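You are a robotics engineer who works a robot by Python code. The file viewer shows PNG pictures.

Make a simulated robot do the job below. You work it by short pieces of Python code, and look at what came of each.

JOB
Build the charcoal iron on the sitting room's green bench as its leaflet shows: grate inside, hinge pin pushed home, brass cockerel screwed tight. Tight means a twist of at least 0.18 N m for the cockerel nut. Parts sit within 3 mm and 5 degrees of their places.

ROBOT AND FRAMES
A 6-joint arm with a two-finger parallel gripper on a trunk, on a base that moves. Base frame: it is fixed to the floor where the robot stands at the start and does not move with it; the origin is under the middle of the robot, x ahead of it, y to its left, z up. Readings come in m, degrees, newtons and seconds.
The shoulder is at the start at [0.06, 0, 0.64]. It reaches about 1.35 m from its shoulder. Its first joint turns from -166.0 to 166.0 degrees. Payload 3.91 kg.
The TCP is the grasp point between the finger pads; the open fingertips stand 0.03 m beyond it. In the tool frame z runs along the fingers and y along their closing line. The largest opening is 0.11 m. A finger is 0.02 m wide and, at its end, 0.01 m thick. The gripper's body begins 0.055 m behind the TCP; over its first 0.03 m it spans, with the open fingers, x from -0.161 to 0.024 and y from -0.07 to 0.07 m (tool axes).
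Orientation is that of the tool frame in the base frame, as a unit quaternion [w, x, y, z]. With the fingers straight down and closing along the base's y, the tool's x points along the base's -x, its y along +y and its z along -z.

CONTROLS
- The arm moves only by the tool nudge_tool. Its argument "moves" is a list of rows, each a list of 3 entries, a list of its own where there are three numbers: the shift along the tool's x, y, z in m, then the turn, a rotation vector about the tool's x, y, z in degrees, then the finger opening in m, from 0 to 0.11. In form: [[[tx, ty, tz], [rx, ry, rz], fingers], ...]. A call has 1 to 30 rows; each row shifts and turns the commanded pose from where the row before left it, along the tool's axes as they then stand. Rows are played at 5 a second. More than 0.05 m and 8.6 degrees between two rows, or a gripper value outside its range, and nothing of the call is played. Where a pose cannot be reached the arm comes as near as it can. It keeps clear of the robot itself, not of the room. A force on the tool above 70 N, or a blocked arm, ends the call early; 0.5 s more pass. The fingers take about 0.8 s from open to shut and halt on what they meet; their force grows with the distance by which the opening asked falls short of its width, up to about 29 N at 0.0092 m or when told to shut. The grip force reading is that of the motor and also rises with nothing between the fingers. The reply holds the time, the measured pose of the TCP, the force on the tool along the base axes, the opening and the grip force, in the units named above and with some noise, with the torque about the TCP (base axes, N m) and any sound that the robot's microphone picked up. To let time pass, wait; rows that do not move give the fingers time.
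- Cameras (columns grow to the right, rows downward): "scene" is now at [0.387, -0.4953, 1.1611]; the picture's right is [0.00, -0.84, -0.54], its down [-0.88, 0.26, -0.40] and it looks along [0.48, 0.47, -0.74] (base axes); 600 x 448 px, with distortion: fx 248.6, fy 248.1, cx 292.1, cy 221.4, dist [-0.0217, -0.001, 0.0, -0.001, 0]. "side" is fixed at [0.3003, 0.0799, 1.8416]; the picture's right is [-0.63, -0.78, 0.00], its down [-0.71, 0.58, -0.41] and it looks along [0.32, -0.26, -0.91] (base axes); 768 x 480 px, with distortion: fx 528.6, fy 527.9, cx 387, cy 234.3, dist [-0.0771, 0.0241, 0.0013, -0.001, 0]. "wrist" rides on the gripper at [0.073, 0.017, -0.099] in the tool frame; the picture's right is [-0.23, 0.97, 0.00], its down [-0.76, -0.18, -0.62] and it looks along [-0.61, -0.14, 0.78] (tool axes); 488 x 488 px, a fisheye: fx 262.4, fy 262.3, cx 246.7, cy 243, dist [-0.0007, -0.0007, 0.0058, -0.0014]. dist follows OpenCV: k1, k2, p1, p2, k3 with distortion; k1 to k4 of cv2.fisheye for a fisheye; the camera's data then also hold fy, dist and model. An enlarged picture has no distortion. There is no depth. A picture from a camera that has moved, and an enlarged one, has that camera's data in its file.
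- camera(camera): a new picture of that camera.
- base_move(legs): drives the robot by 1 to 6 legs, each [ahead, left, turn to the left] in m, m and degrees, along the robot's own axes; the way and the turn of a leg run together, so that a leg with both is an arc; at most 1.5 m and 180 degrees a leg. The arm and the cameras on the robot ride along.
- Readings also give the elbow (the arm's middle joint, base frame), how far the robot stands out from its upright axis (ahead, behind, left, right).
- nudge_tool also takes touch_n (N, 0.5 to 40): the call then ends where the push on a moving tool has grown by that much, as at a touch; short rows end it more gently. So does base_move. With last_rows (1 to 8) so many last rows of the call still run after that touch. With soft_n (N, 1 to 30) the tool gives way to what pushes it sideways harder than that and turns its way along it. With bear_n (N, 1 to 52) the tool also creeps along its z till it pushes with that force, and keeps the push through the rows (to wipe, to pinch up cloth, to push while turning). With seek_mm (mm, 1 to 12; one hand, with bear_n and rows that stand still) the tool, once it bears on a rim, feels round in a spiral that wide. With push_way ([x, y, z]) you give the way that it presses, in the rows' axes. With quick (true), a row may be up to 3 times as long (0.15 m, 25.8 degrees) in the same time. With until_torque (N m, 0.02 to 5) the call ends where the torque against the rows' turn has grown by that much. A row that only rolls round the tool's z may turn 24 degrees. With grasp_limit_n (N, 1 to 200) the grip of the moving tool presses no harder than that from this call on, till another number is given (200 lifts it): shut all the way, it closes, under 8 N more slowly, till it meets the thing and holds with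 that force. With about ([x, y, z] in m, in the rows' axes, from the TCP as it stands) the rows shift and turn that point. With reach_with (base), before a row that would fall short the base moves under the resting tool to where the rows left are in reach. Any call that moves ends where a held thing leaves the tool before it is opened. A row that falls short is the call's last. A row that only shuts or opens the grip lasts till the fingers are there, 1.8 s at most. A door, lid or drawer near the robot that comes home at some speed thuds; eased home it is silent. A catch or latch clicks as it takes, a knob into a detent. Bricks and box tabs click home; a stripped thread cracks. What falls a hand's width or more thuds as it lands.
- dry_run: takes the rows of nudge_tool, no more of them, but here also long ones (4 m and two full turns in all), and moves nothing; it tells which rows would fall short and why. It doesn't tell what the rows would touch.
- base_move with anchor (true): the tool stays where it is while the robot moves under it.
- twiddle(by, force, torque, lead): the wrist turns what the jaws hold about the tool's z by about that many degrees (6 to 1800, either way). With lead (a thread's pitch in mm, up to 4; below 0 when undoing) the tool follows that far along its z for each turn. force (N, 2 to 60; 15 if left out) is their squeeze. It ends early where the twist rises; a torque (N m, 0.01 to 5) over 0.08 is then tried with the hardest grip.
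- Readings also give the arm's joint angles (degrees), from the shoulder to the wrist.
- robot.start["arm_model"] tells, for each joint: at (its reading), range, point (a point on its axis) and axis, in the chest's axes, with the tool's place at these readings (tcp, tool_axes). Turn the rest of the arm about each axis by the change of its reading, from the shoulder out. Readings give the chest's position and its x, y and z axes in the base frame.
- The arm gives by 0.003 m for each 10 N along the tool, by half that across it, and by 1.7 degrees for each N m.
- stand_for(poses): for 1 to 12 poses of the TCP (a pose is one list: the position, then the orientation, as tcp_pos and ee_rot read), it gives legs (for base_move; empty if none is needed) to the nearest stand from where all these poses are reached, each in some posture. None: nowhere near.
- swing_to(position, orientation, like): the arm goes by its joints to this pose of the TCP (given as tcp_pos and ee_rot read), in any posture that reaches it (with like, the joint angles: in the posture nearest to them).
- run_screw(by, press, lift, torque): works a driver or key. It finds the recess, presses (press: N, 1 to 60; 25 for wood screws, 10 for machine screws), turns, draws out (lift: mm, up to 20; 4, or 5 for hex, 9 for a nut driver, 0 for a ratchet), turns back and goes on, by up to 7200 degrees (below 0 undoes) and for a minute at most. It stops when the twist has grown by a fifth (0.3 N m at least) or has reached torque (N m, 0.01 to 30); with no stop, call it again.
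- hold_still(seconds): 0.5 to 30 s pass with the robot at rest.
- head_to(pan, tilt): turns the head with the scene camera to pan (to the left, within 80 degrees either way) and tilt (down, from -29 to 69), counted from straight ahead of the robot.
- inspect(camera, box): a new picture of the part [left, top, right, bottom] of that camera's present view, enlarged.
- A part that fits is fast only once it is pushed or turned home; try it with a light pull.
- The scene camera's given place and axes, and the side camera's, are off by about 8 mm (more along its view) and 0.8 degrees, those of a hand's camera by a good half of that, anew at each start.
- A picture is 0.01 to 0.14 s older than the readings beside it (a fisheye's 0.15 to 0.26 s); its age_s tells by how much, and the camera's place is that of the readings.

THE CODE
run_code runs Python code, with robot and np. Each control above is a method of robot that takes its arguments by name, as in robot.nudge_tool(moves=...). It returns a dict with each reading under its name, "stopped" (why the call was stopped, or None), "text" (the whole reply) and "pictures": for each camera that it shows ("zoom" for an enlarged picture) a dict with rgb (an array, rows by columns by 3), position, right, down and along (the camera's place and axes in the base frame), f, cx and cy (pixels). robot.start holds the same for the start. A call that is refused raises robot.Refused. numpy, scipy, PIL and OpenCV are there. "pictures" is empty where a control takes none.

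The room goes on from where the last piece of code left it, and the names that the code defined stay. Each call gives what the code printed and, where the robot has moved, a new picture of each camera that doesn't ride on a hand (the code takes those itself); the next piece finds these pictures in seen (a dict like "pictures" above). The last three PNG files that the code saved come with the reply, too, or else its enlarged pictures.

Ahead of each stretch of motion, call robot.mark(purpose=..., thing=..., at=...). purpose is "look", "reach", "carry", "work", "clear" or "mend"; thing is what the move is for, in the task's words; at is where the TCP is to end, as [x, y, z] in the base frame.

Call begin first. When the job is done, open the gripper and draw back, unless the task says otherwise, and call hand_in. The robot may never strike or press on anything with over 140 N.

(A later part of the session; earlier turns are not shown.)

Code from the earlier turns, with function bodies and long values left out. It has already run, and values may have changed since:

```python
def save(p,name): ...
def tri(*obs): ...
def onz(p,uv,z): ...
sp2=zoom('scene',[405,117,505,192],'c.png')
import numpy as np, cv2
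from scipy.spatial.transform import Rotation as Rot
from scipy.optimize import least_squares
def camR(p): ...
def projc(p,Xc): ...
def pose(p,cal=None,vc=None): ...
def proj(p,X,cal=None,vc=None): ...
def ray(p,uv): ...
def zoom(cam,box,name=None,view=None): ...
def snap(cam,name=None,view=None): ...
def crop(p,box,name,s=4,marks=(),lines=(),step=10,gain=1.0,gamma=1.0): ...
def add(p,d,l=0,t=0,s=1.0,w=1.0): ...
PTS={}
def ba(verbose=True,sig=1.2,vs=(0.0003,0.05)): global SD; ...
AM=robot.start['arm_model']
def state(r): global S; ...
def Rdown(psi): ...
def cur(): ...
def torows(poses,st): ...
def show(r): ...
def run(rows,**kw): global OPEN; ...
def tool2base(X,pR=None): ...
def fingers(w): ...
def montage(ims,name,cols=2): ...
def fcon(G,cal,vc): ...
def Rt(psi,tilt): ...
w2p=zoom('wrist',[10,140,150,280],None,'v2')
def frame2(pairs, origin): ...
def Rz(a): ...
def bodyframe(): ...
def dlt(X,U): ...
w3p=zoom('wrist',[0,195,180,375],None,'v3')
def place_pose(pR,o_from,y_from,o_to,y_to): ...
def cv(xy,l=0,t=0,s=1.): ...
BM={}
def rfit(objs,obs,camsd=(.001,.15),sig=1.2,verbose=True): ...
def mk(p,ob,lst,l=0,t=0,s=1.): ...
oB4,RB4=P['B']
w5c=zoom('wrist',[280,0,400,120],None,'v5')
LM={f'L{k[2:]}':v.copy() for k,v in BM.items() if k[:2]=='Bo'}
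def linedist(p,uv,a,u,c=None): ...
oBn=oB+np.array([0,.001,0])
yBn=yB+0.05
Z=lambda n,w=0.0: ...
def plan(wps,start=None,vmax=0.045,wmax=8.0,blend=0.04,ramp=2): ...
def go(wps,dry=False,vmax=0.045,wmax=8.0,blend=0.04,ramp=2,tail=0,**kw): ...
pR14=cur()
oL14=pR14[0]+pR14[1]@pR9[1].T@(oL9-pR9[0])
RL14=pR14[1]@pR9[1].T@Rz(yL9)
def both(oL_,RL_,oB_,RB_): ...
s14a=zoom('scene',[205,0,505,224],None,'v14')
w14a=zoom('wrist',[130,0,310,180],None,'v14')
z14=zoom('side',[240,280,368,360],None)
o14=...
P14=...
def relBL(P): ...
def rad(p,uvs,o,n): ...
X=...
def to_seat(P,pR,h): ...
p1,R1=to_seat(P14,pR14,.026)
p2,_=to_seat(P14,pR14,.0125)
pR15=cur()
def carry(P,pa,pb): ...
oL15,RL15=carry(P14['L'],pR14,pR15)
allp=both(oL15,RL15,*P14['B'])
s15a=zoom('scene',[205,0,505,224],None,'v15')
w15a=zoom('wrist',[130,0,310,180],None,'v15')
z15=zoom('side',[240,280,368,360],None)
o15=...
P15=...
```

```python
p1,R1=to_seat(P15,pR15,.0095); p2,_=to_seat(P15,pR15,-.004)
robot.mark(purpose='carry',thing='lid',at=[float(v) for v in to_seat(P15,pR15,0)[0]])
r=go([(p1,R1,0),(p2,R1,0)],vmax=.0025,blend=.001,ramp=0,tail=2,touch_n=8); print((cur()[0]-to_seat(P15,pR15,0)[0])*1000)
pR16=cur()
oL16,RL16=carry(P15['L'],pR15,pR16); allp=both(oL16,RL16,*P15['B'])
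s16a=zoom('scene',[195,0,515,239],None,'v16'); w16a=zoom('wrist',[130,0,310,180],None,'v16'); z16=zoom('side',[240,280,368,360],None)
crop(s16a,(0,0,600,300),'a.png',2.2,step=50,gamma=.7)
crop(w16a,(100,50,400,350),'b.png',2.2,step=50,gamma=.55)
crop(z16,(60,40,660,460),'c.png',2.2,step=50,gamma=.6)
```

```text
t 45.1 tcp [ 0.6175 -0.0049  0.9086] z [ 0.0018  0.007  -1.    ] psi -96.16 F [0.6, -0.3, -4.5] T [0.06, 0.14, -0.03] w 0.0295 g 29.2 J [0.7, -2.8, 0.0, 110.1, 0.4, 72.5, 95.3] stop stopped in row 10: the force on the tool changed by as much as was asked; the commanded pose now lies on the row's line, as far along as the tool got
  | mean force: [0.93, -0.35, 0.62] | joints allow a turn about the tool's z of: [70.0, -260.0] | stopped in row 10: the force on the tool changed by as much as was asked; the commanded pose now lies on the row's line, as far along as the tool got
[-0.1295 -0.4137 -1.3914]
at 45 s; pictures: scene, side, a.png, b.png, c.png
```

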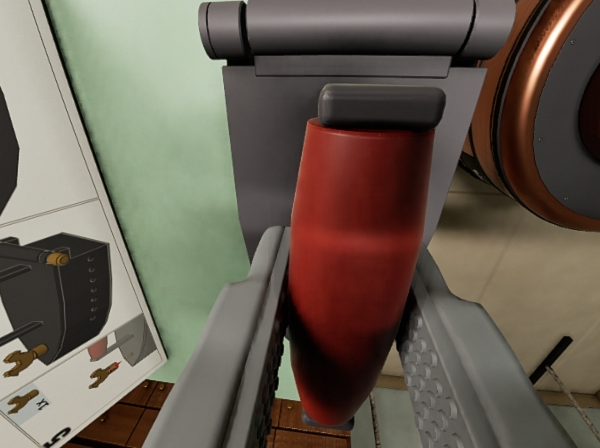

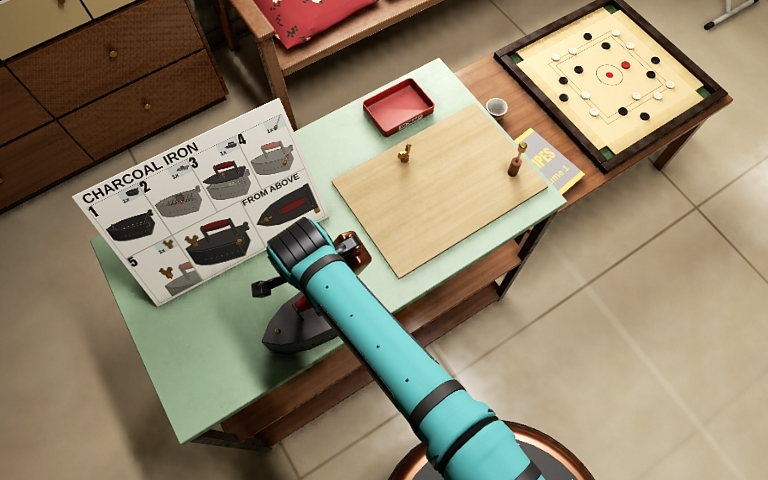

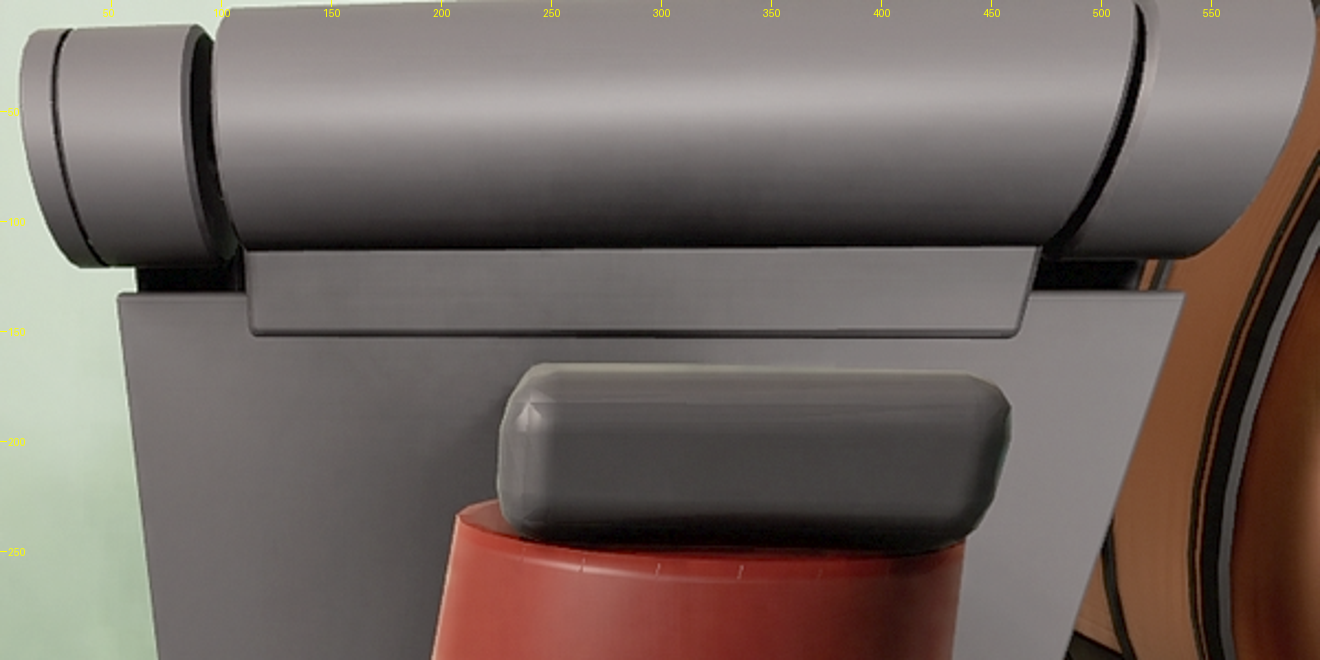

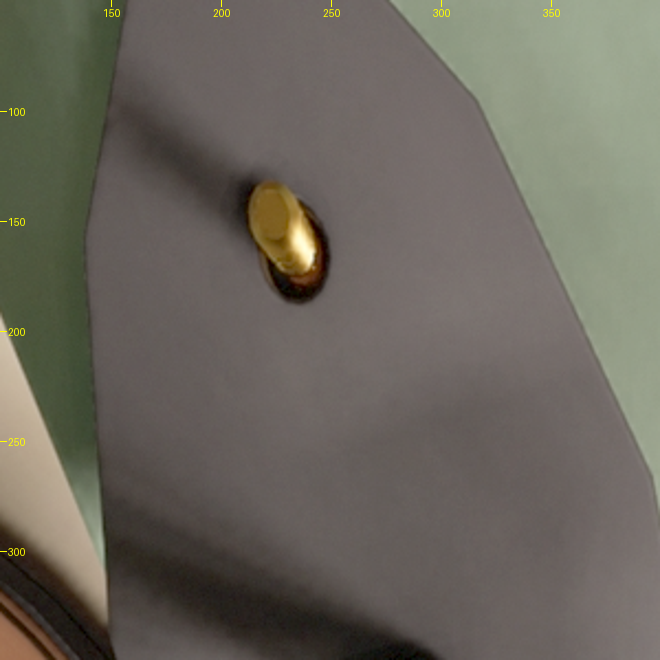

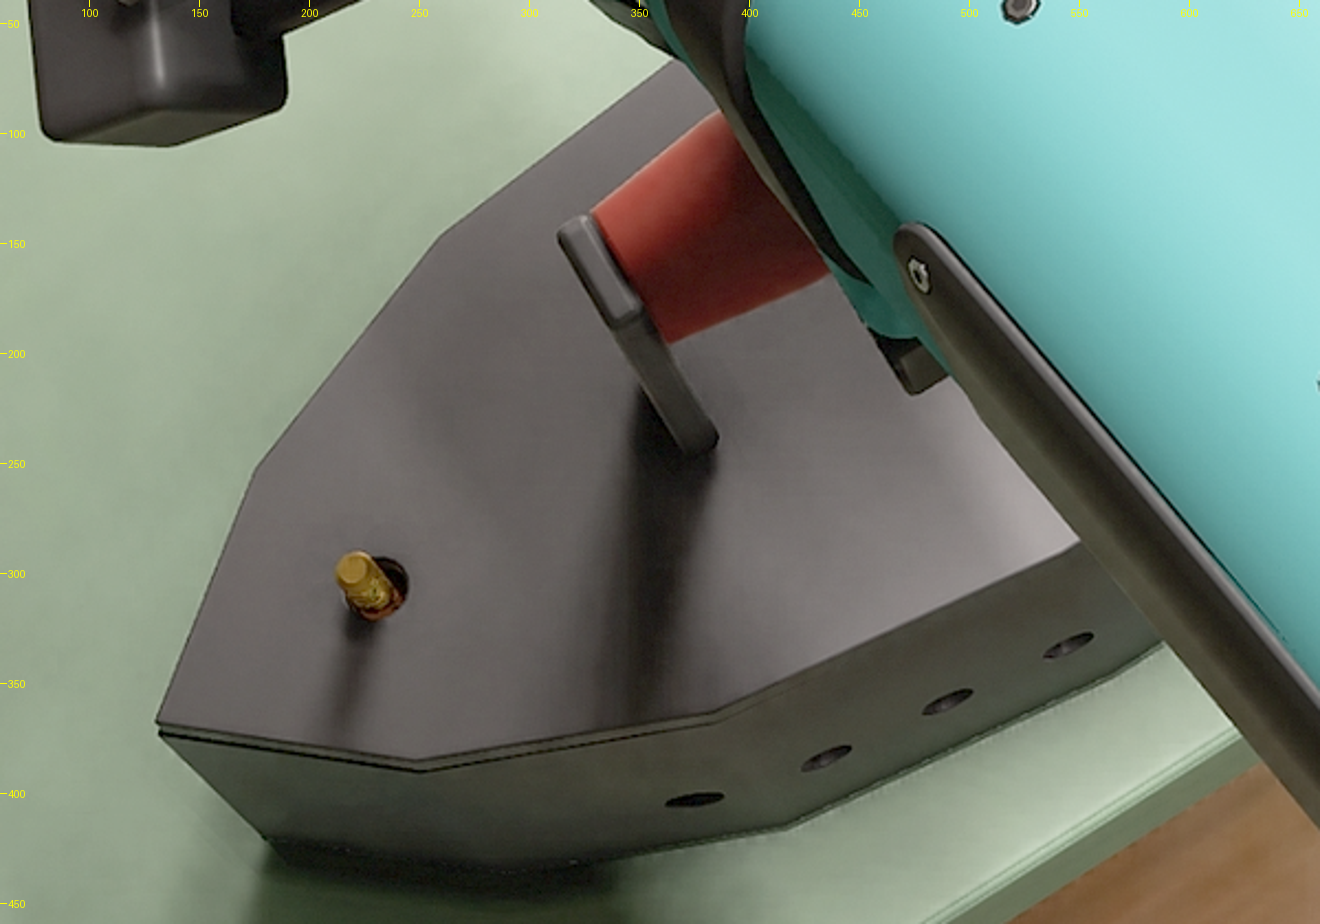

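```python
p,R=cur(); d=Rz(yBn)@np.array([.0011,0,0])+[0,0,-.0008]
robot.mark(purpose='carry',thing='lid',at=[float(v) for v in p+d])
r=run([[[float(v) for v in R.T@d/2],[0,0,0],0.0]]*2+Z(2)); print((cur()[0]-p)*1000)
s17a=zoom('scene',[195,0,515,239],None,'v17'); w17a=zoom('wrist',[130,0,310,180],None,'v17')
crop(s17a,(0,0,600,300),'a.png',2.2,step=50,gamma=.7)
crop(w17a,(100,50,400,350),'b.png',2.2,step=50,gamma=.55)
```

```text
t 45.9 tcp [ 0.6171 -0.0042  0.91  ] z [ 0.0046  0.0068 -1.    ] psi -96.16 F [0.8, 0.0, -0.9] T [0.01, 0.21, -0.01] w 0.0295 g 29.7 J [0.6, -2.7, 0.0, 110.0, 0.4, 72.4, 95.4] stop None
  | mean force: [-1.02, -0.51, -3.29] | joints allow a turn about the tool's z of: [70.0, -260.0]
[-0.4  0.7  1.4]
at 46 s; pictures: scene, side, a.png, b.png
```

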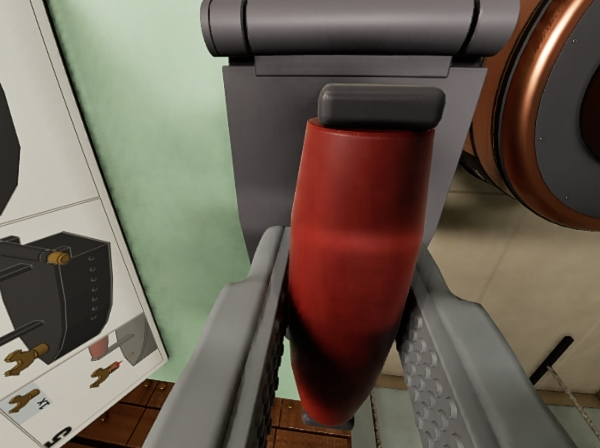

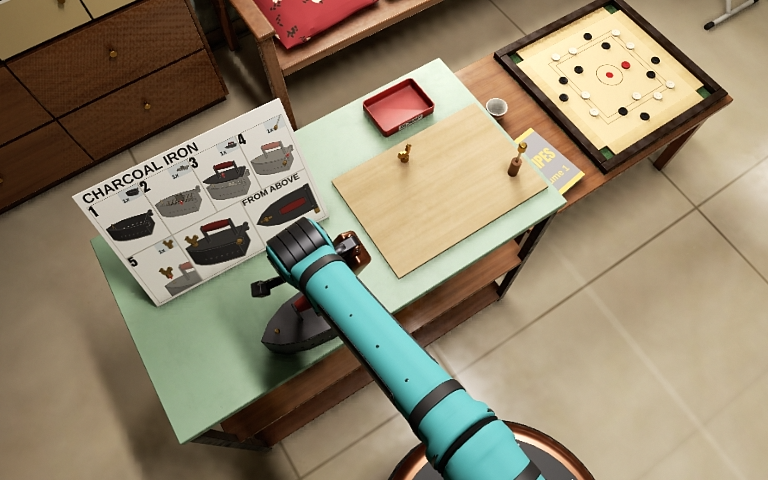

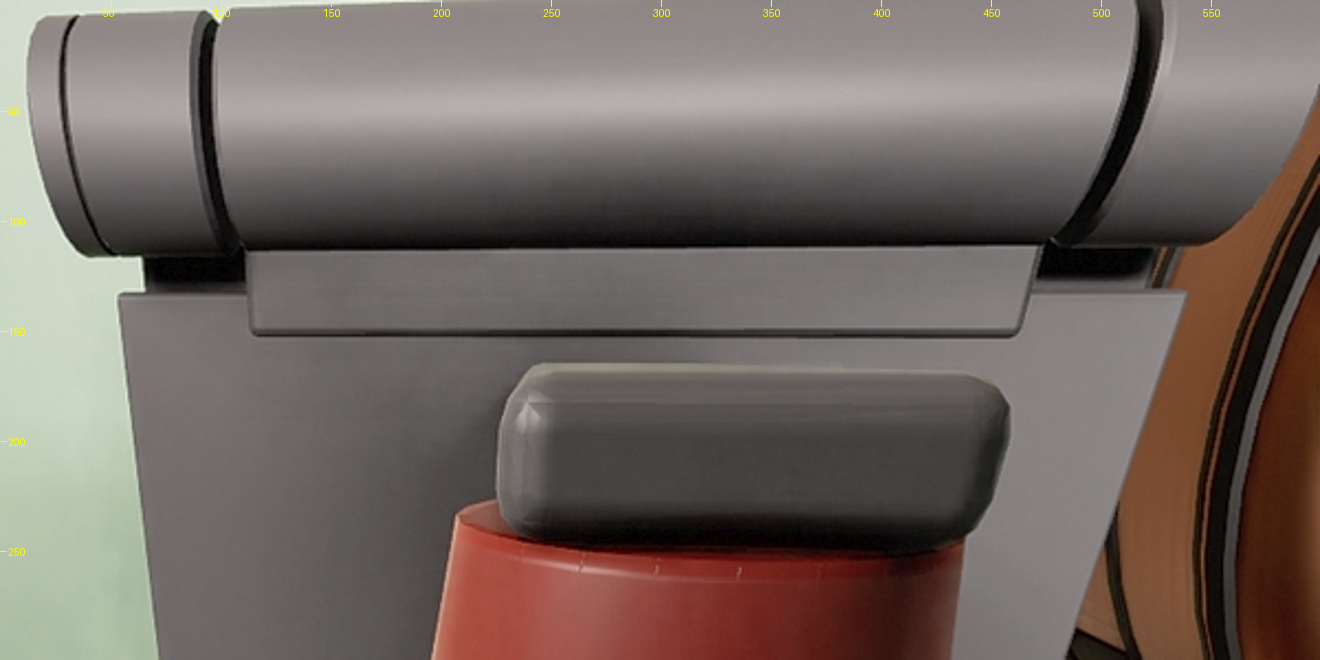

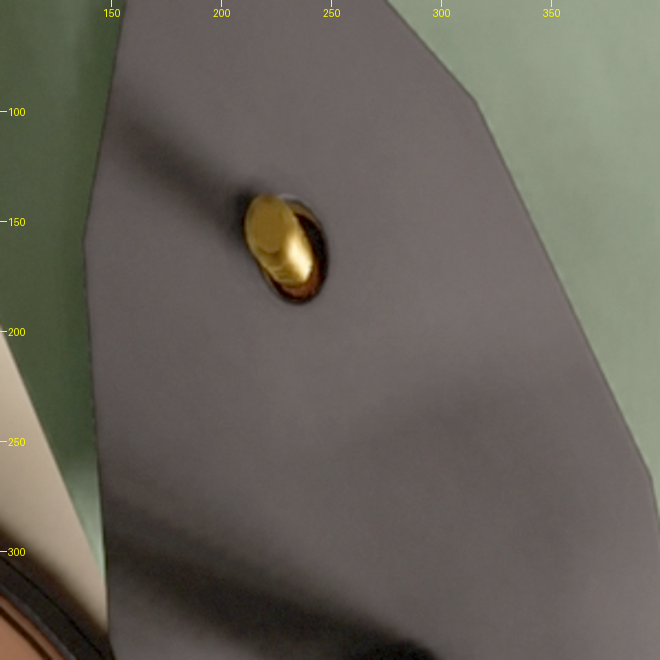

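```python
def circ(c,n,r,k=48):
    n=np.array(n,float)/np.linalg.norm(n); a=np.cross(n,[1,0.3,0.2]); a/=np.linalg.norm(a); b=np.cross(n,a); t=np.linspace(0,2*np.pi,k+1)[:,None]
    return c+r*(np.cos(t)*a+np.sin(t)*b)
def pinlines(top,d,prof):
    return [circ(top+d*s,d,r) for s,r in prof]
top=PTS['pin']; dn=np.array([0,0,-1.])
prof=[(0,.007),(.003,.0105),(.020,.0105),(.0635,.003),(.0635,.0135),(top[2]-.7665,.0135)]
montage([crop(sp2,(170,30,400,430),None,2,lines=[proj(sp2,c) for c in pinlines(top,dn,prof)],step=50),crop(w2p,(170,110,410,420),None,2.4,lines=[proj(w2p,c) for c in pinlines(top,dn,prof)],step=50)],'a.png')
crop(w3p,(0,0,488,488),'b.png',2,lines=[proj(w3p,c) for c in pinlines(top,dn,prof)],step=50)
lf4=zoom('side',[240,112,300,150],'c.png')
```

```text
at 46 s; pictures: a.png, b.png, c.png
```

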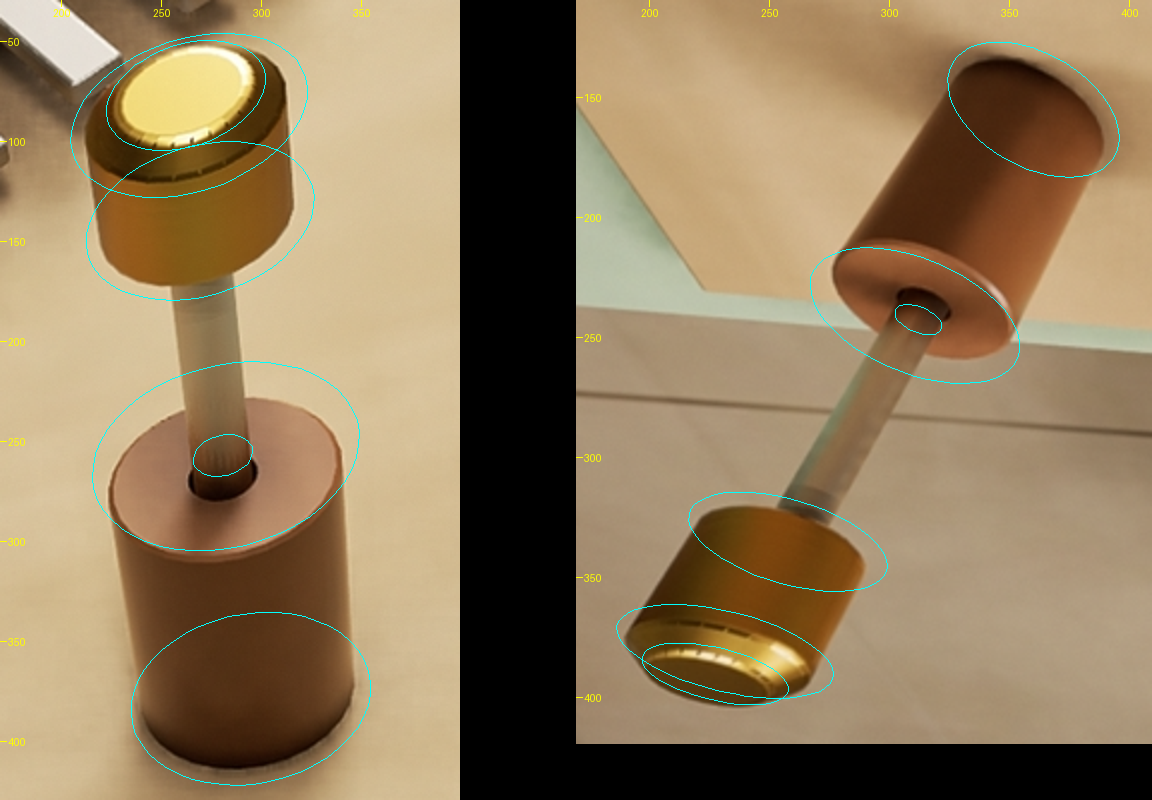

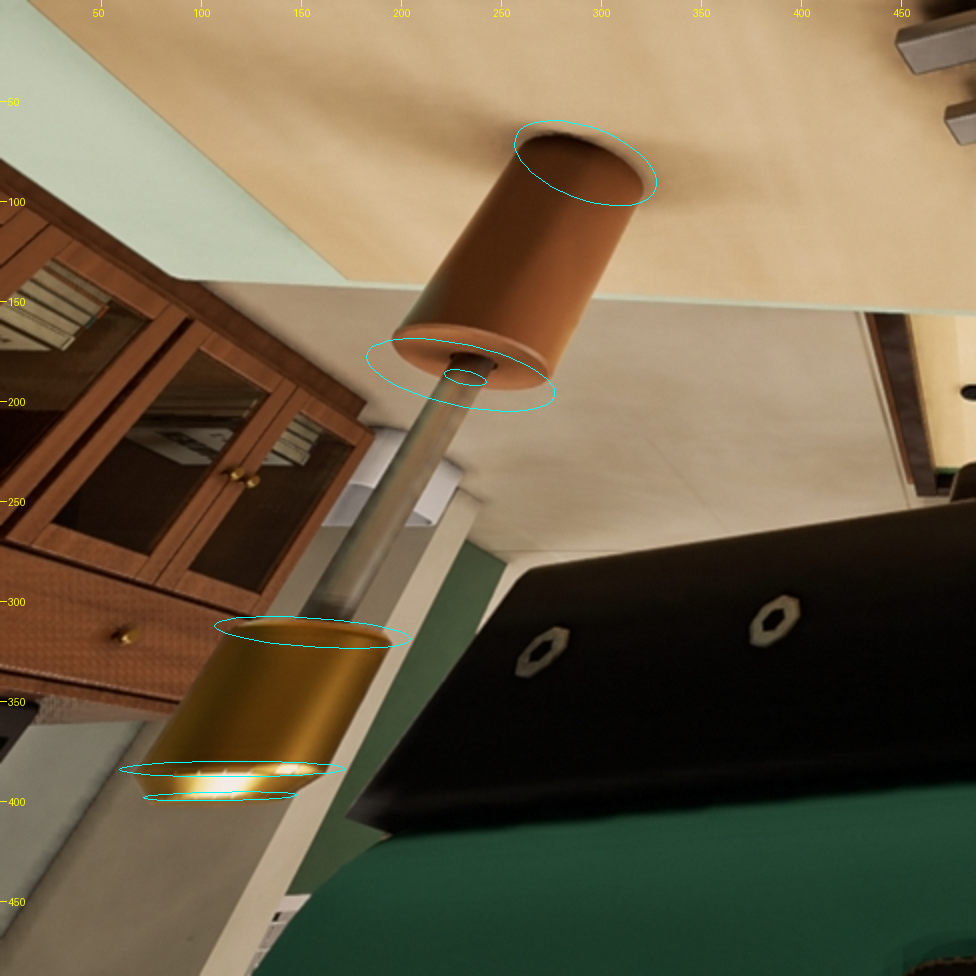

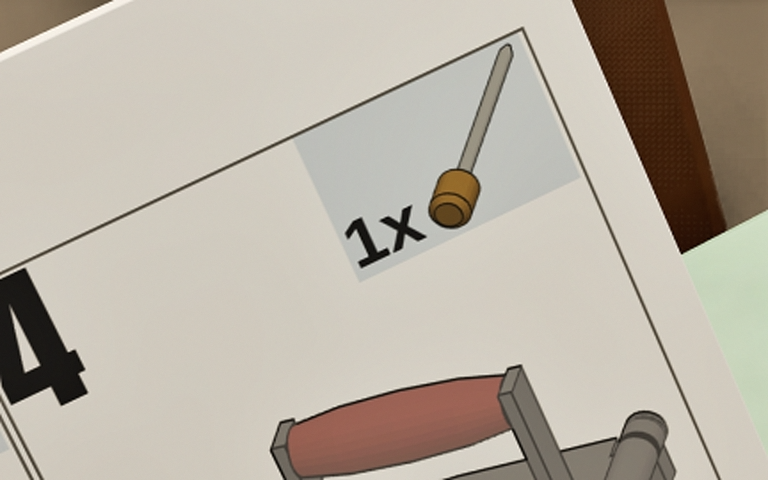

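```python
def pin_pose(face,d,h,a=50,back=.0025,hh=-.001):
    a=np.radians(a); z=np.cos(a)*d-np.sin(a)*h; x=-(np.sin(a)*d+np.cos(a)*h); R=np.c_[x,np.cross(z,x),z]
    return face-back*d+hh*h-.03*z+.0098*x, R
psi=-85; hP=np.array([np.cos(np.radians(psi)),np.sin(np.radians(psi)),0]); faceP=PTS['pin']+[0,0,-.020]
pPin,RPin=pin_pose(faceP,dn,hP); hovP=pPin-.06*RPin[:,2]; print(pPin,hovP)
oB_,RB_=P15['B']; uH=-RB_[:,1]; uH[2]=0; holeN=oB_+RB_@BM['Hno']; print(holeN,uH)
pIn,RIn=pin_pose(holeN,uH,np.array([0,0,1.])); print(pIn,pIn-.115*uH)
p,R=cur()
wps1=[(p+[0,0,.07],R,.052),([0.62,-0.12,1.0],Rt(-94,-8),.045),([0.62,-0.52,0.995],Rt(-87,-44),.04),(hovP,RPin,.04)]
rows=go(wps1,dry=True)
big=torows([(a,b,.04) for a,b in[(p+[0,0,.07],R),(hovP,RPin),(pPin,RPin),(pPin+[0,0,.1],RPin),([0.48,-0.3,0.97],Rt(-45,0)),(pIn-.14*uH+[0,0,.02],RIn),(pIn-.115*uH,RIn),(pIn-.05*uH,RIn),(pIn,RIn)]],(p,R))
print(robot.dry_run(moves=big)['text'])
```

```text
[ 0.6182 -0.5644  0.8946] [ 0.6222 -0.6102  0.9332]
[ 0.5597 -0.069   0.8408] [ 0.9934 -0.1145  0.    ]
[ 0.5306 -0.0657  0.8565] [ 0.4164 -0.0525  0.8565]
18 rows
would fall short: row 14, 15, 16, 17 (row 14: joint 5 at its end (1 is at the shoulder); short by 0.01 m and 1.0 degrees; no clear posture reaches the last pose from here; it does with the base 0.0 m ahead and -0.2 to the left; it does with the tool turned by [1.0, -10.0, -11.0] degrees about the base axes; with reach_with the robot looks for a place from which the rows are in reach)
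would fall short: row 2, 3, 4, 5 (row 2: joint 5 at its end (1 is at the shoulder); short by 0.079 m and 7.0 degrees; another posture of the arm reaches the last pose; with reach_with the robot looks for a place from which the rows are in reach)
at 46 s; pictures: scene, side
```

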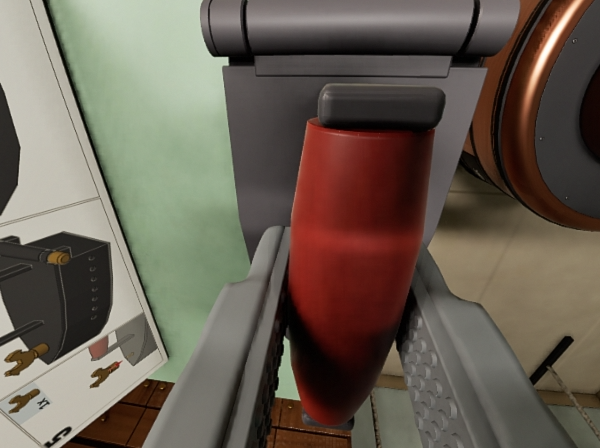

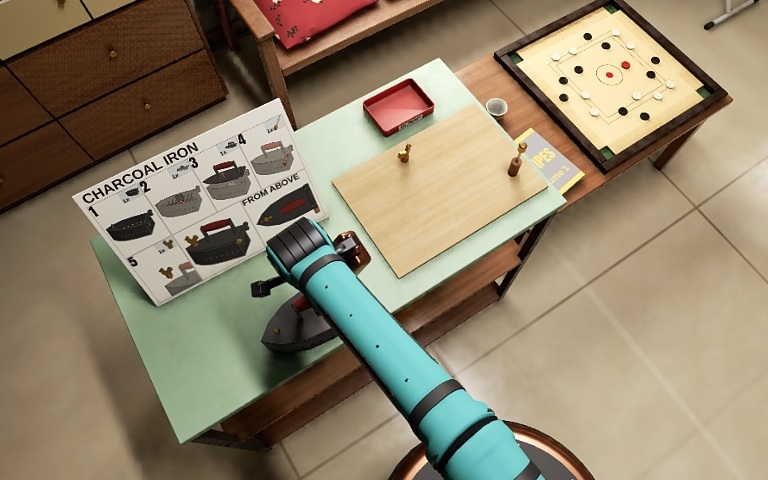

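```python
ch=np.array(robot.start['chest position']); chR=np.array(robot.start['chest axes']).T
def fk(J,pts=False):
    Rr=np.eye(3); t=np.zeros(3); out=[]
    for i in range(7):
        a=np.array(AM['axis'][i]); c=np.array(AM['point'][i]); out.append(ch+chR@(Rr@c+t))
        if np.linalg.norm(a)<.5: continue
        Q=Rot.from_rotvec(a/np.linalg.norm(a)*np.radians(J[i]-AM['at'][i])).as_matrix(); t=t+Rr@(c-Q@c); Rr=Rr@Q
    res=ch+chR@(Rr@np.array(AM['tcp'])+t), chR@Rr@np.array(AM['tool_axes']).T
    return (res,out) if pts else res
def ik(p,R,J0):
    f=lambda J:(lambda q:np.r_[(q[0]-p)*5,Rot.from_matrix(q[1]@R.T).as_rotvec(),(J[2])*.01])(fk(J))
    return least_squares(f,np.array(J0,float)).x
print(fk(S['joint angles'])[0],cur()[0])
for psi in(-95,-105,-115,-125,-135):
    hP=np.array([np.cos(np.radians(psi)),np.sin(np.radians(psi)),0]); pPin,RPin=pin_pose(faceP,dn,hP)
    J=ik(pPin,RPin,[50,20,0,80,30,90,60]); print(psi,J.round(0),ik(pPin-.06*RPin[:,2],RPin,J).round(0),ik(pPin+[0,0,.09],RPin,J).round(0))
for s in(.14,.115,.05,0): print(s,ik(pIn-s*uH,RIn,[10,-30,0,130,0,40,0]).round(0))
```

```text
[ 0.6165 -0.0046  0.9115] [ 0.6171 -0.0042  0.91  ]
-95 [ 53.  33.   0.  71.  34. 113.  45.] [ 55.  36.  -0.  61.  35. 120.  47.] [ 53.  32.   0.  63.  36. 121.  51.]
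-105 [ 54.  30.   0.  75.  38. 107.  51.] [ 57.  33.  -0.  67.  38. 113.  53.] [ 54.  29.  -0.  67.  40. 114.  57.]
-115 [ 56.  28.  -0.  79.  42. 101.  57.] [ 58.  30.  -0.  72.  42. 106.  58.] [ 56.  27.  -0.  72.  44. 107.  63.]
-125 [56. 25. -0. 83. 46. 93. 62.] [59. 26. -0. 78. 45. 99. 63.] [ 56.  24.   0.  76.  46. 100.  68.]
-135 [57. 22. -0. 88. 49. 86. 67.] [60. 23.  0. 83. 48. 91. 68.] [57. 21. -0. 81. 49. 92. 74.]
0.14 [ 10. -39.  -0. 146.   4.  33.  -6.]
0.115 [  9. -35.   0. 145.   4.  31.  -5.]
0.05 [  9. -27.   0. 141.   3.  26.  -5.]
0 [  8. -21.  -0. 137.   3.  24.  -4.]
at 46 s; pictures: none, as the robot has not moved
```

```python
psi=-122; hP=np.array([np.cos(np.radians(psi)),np.sin(np.radians(psi)),0]); pPin,RPin=pin_pose(faceP,dn,hP); hovP=pPin-.05*RPin[:,2]
p,R=cur()
robot.mark(purpose='clear',thing='lid',at=[float(p[0]),float(p[1]),float(p[2]+.07)])
r=run(Z(1,.05))
s18a=zoom('scene',[195,0,515,239],None,'v18')
p,R=cur()
wps1=[(p+[0,0,.075],R,.05),([0.615,-0.14,1.0],Rt(-102,-10),.045),([0.595,-0.53,0.99],Rt(-120,-46),.04),(hovP,RPin,.04)]
rows=torows(*plan(wps1,blend=.03)); d=robot.dry_run(moves=rows)['text']; print(len(rows),d)
if d.startswith('every'):
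    robot.mark(purpose='reach',thing='hinge pin',at=[float(v) for v in pPin])
    r=run(rows+Z(2,.04))
    s19=snap('scene',None,'v19'); w19=snap('wrist','b.png','v19'); pR19=cur()
z19=zoom('side',[250,255,385,360],'c.png')
crop(s18a,(0,0,600,300),'a.png',1.6,step=50,gamma=.7)
```

```text
t 46.9 tcp [ 0.617  -0.004   0.9101] z [ 0.0045  0.004  -1.    ] psi -96.16 F [-0.2, -0.2, 0.1] T [0.0, 0.02, 0.0] w 0.0501 g 0.1 J [0.6, -2.7, 0.0, 110.0, 0.4, 72.4, 95.5] stop None
  | mean force: [-0.12, 0.15, -2.35] | joints allow a turn about the tool's z of: [70.0, -260.0]
18 every row is in reach
t 51.1 tcp [ 0.5902 -0.5957  0.9228] z [ 0.4007  0.6511 -0.6446] psi -122.31 F [0.1, -0.7, 1.1] T [-0.03, 0.0, 0.0] w 0.0409 g 0.1 J [58.5, 26.8, 0.0, 77.4, 43.9, 100.1, 61.7] stop None
  | mean force: [-0.07, -0.02, 0.01] | joints allow a turn about the tool's z of: [110.0, -230.0]
at 51 s; pictures: scene, side, b.png, c.png, a.png
```

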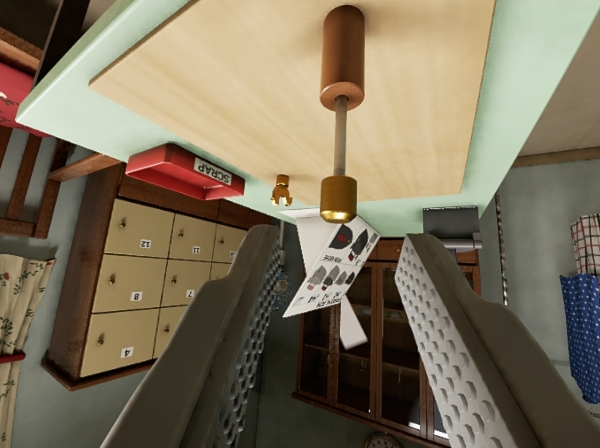

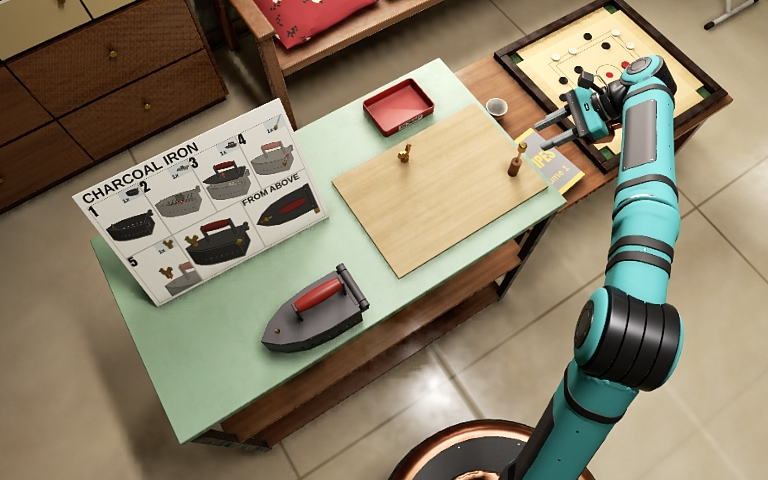

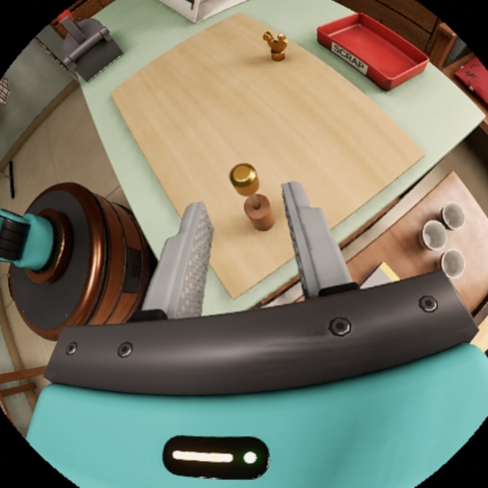

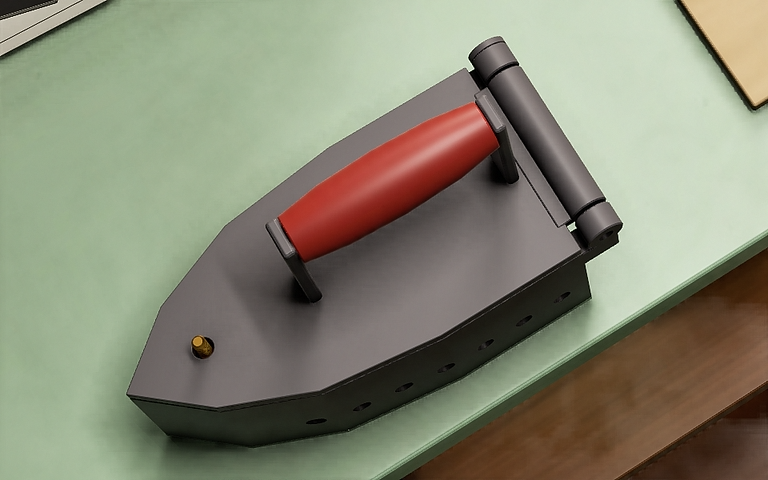

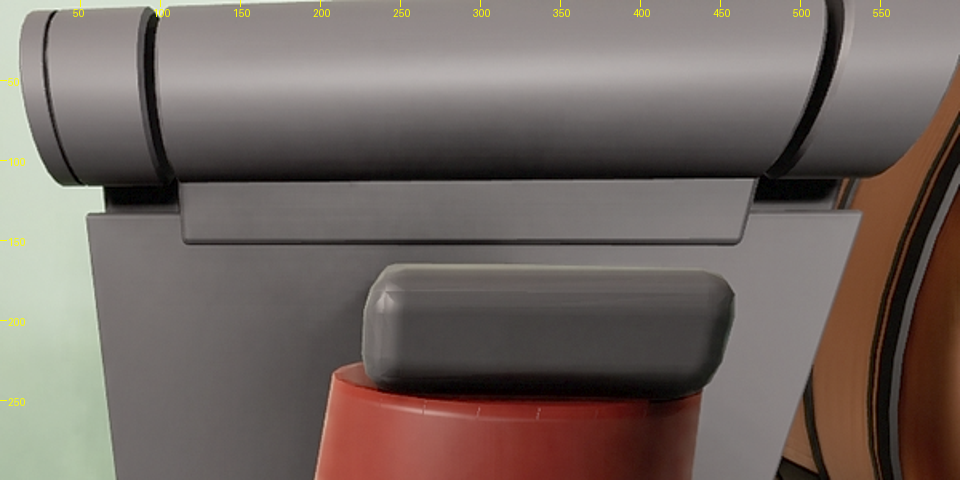

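```python
s19a=zoom('scene',[200,85,480,294],None,'v19'); w19a=zoom('wrist',[180,130,320,270],None,'v19')
s19c=zoom('scene',[232,153,332,228],None,'v19'); w19c=zoom('wrist',[235,5,317,87],None,'v19')
prof=[(0,.0055),(.003,.009),(.020,.009),(.067,.003),(.067,.0117)]
def FM(w): return {'Fpp':np.array([.0098,w/2+.0007,.03]),'Fmp':np.array([-.0098,w/2+.0007,.03]),'Fpm':np.array([.0098,-w/2-.0007,.03]),'Fmm':np.array([-.0098,-w/2-.0007,.03])}
fp=tool2base(np.array(list(FM(S['width']).values())),pR19)
crop(s19a,(100,0,500,448),'a.png',2.4,lines=[proj(s19a,c) for c in pinlines(top,dn,prof)],marks=proj(s19a,fp),step=50)
crop(w19a,(0,0,488,488),'b.png',2.2,lines=[proj(w19a,c) for c in pinlines(top,dn,prof)],marks=proj(w19a,fp),step=50)
montage([crop(s19c,(150,50,450,400),None,2,step=50),crop(w19c,(100,70,400,420),None,2,step=50)],'c.png')
```

```text
at 51 s; pictures: a.png, b.png, c.png
```

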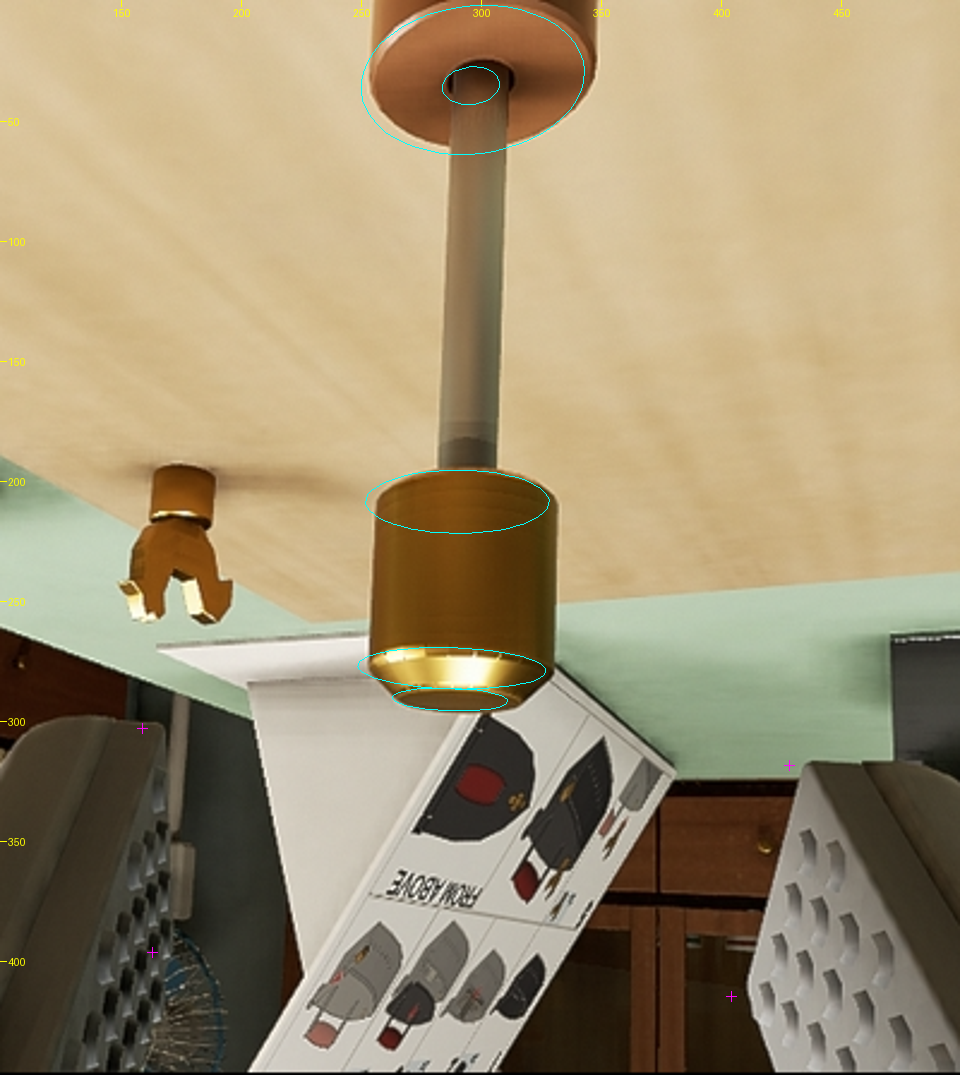

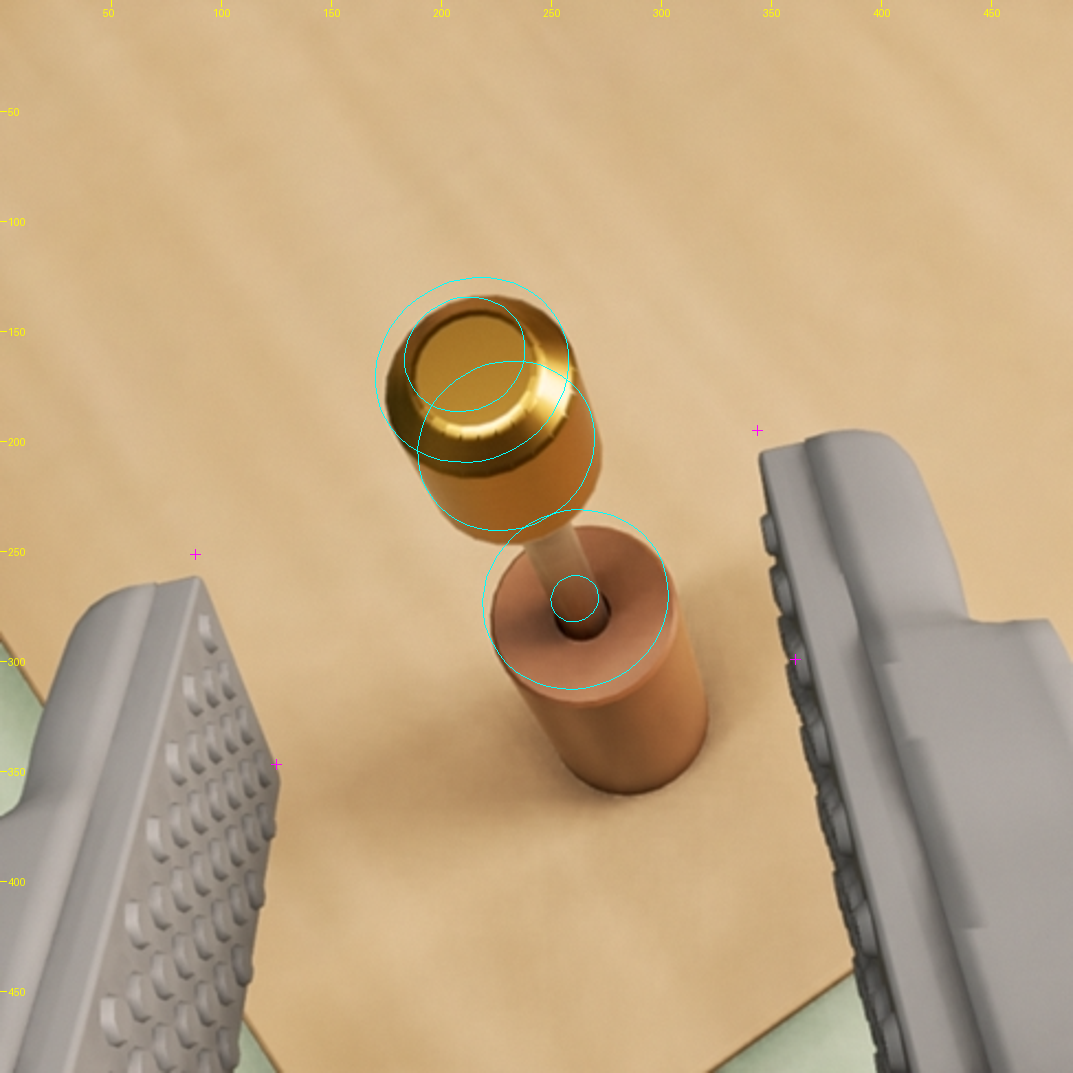

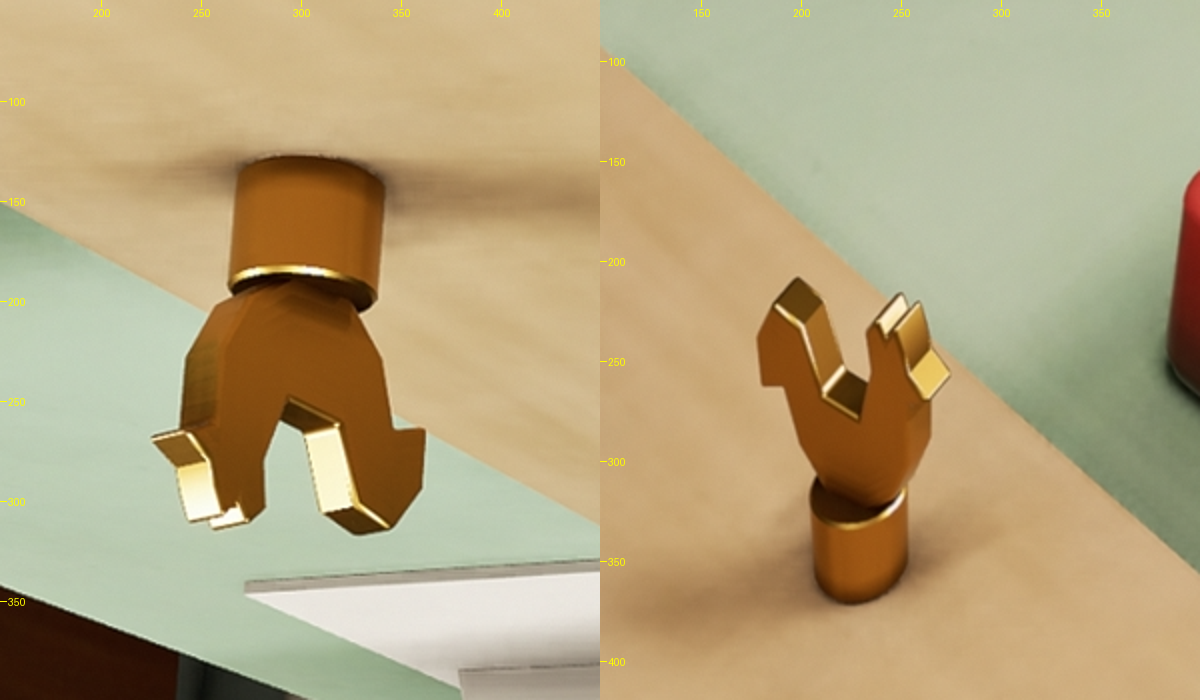

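```python
PM={'top':np.array([0,0,0.]),'face':np.array([0,0,-.020]),'hold':np.array([0,0,-.067])}
o19=mk(s19a,'P',{'top':(458,700),'face':(468,499),'hold':(483,77)},100,0,2.4)+mk(s19a,'F',{'Fmp':(164,724),'Fmm':(805,762),'Fpm':(748,998)},100,0,2.4)
o19+=mk(w19a,'P',{'top':(476,371),'hold':(582,613),'face':(513,459)},s=2.2)+mk(w19a,'F',{'Fpp':(760,452),'Fpm':(198,576),'Fmm':(280,781)},s=2.2)
P19,C19=rfit({'P':(PM,top,np.eye(3),[.002,.002,.001,.3,.3,.01]),'F':(FM(S['width']),*pR19,[.001,.001,.001,.15,.15,.15])},o19,camsd=(.0012,.2))
face=P19['P'][0]+P19['P'][1]@PM['face']; pPin,RPin=pin_pose(face,dn,hP)
tgt=pR19[0]+(pPin-P19['F'][0]); print(tgt,pPin)
robot.mark(purpose='reach',thing='hinge pin',at=[float(v) for v in tgt])
r=go([(tgt,RPin,0.032)],vmax=.015,ramp=1,tail=2); print((cur()[0]-tgt)*1000); pR20=cur()
s20a=zoom('scene',[220,100,460,279],None,'v20'); w20a=zoom('wrist',[180,140,320,280],None,'v20')
fp=tool2base(np.array(list(FM(S['width']).values())),pR20)
crop(s20a,(50,0,550,448),'a.png',2,lines=[proj(s20a,c) for c in pinlines(P19['P'][0],dn,prof)],marks=proj(s20a,fp),step=50)
crop(w20a,(0,0,488,488),'b.png',2,lines=[proj(w20a,c) for c in pinlines(P19['P'][0],dn,prof)],marks=proj(w20a,fp),step=50)
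```

```text
worst [(1.8, 'scene', 'Fmm'), (1.5, 'scene', 'Fpm'), (1.3, 'scene', 'top'), (1.3, 'scene', 'hold'), (1.3, 'scene', 'Fmp')] rms 1.11
P d mm [-0.19 -0.54 -0.1 ] deg [-0.13  0.22  0.  ] sd [0.68 0.72 0.61] [0.23 0.21 0.01]
F d mm [-0.52 -0.07 -0.13] deg [0.06 0.   0.  ] sd [0.63 0.63 0.57] [0.14 0.14 0.14]
('scene', 'v19') [ 0.34 -0.7   0.02] [-0.01 -0.21 -0.09]
('wrist', 'v19') [0.48 0.99 0.32] [0.03 0.08 0.05]
[ 0.6088 -0.5626  0.8946] [ 0.6083 -0.5626  0.8945]
t 53.2 tcp [ 0.61   -0.5622  0.8943] z [ 0.4027  0.6515 -0.6429] psi -121.82 F [0.0, -0.3, 1.0] T [-0.01, -0.01, 0.0] w 0.0325 g 0.1 J [56.1, 25.7, 0.0, 82.1, 44.6, 95.9, 60.6] stop None
  | mean force: [0.08, -0.03, -0.3] | joints allow a turn about the tool's z of: [110.0, -230.0]
[ 1.1801  0.3653 -0.3394]
at 53 s; pictures: scene, side, a.png, b.png
```

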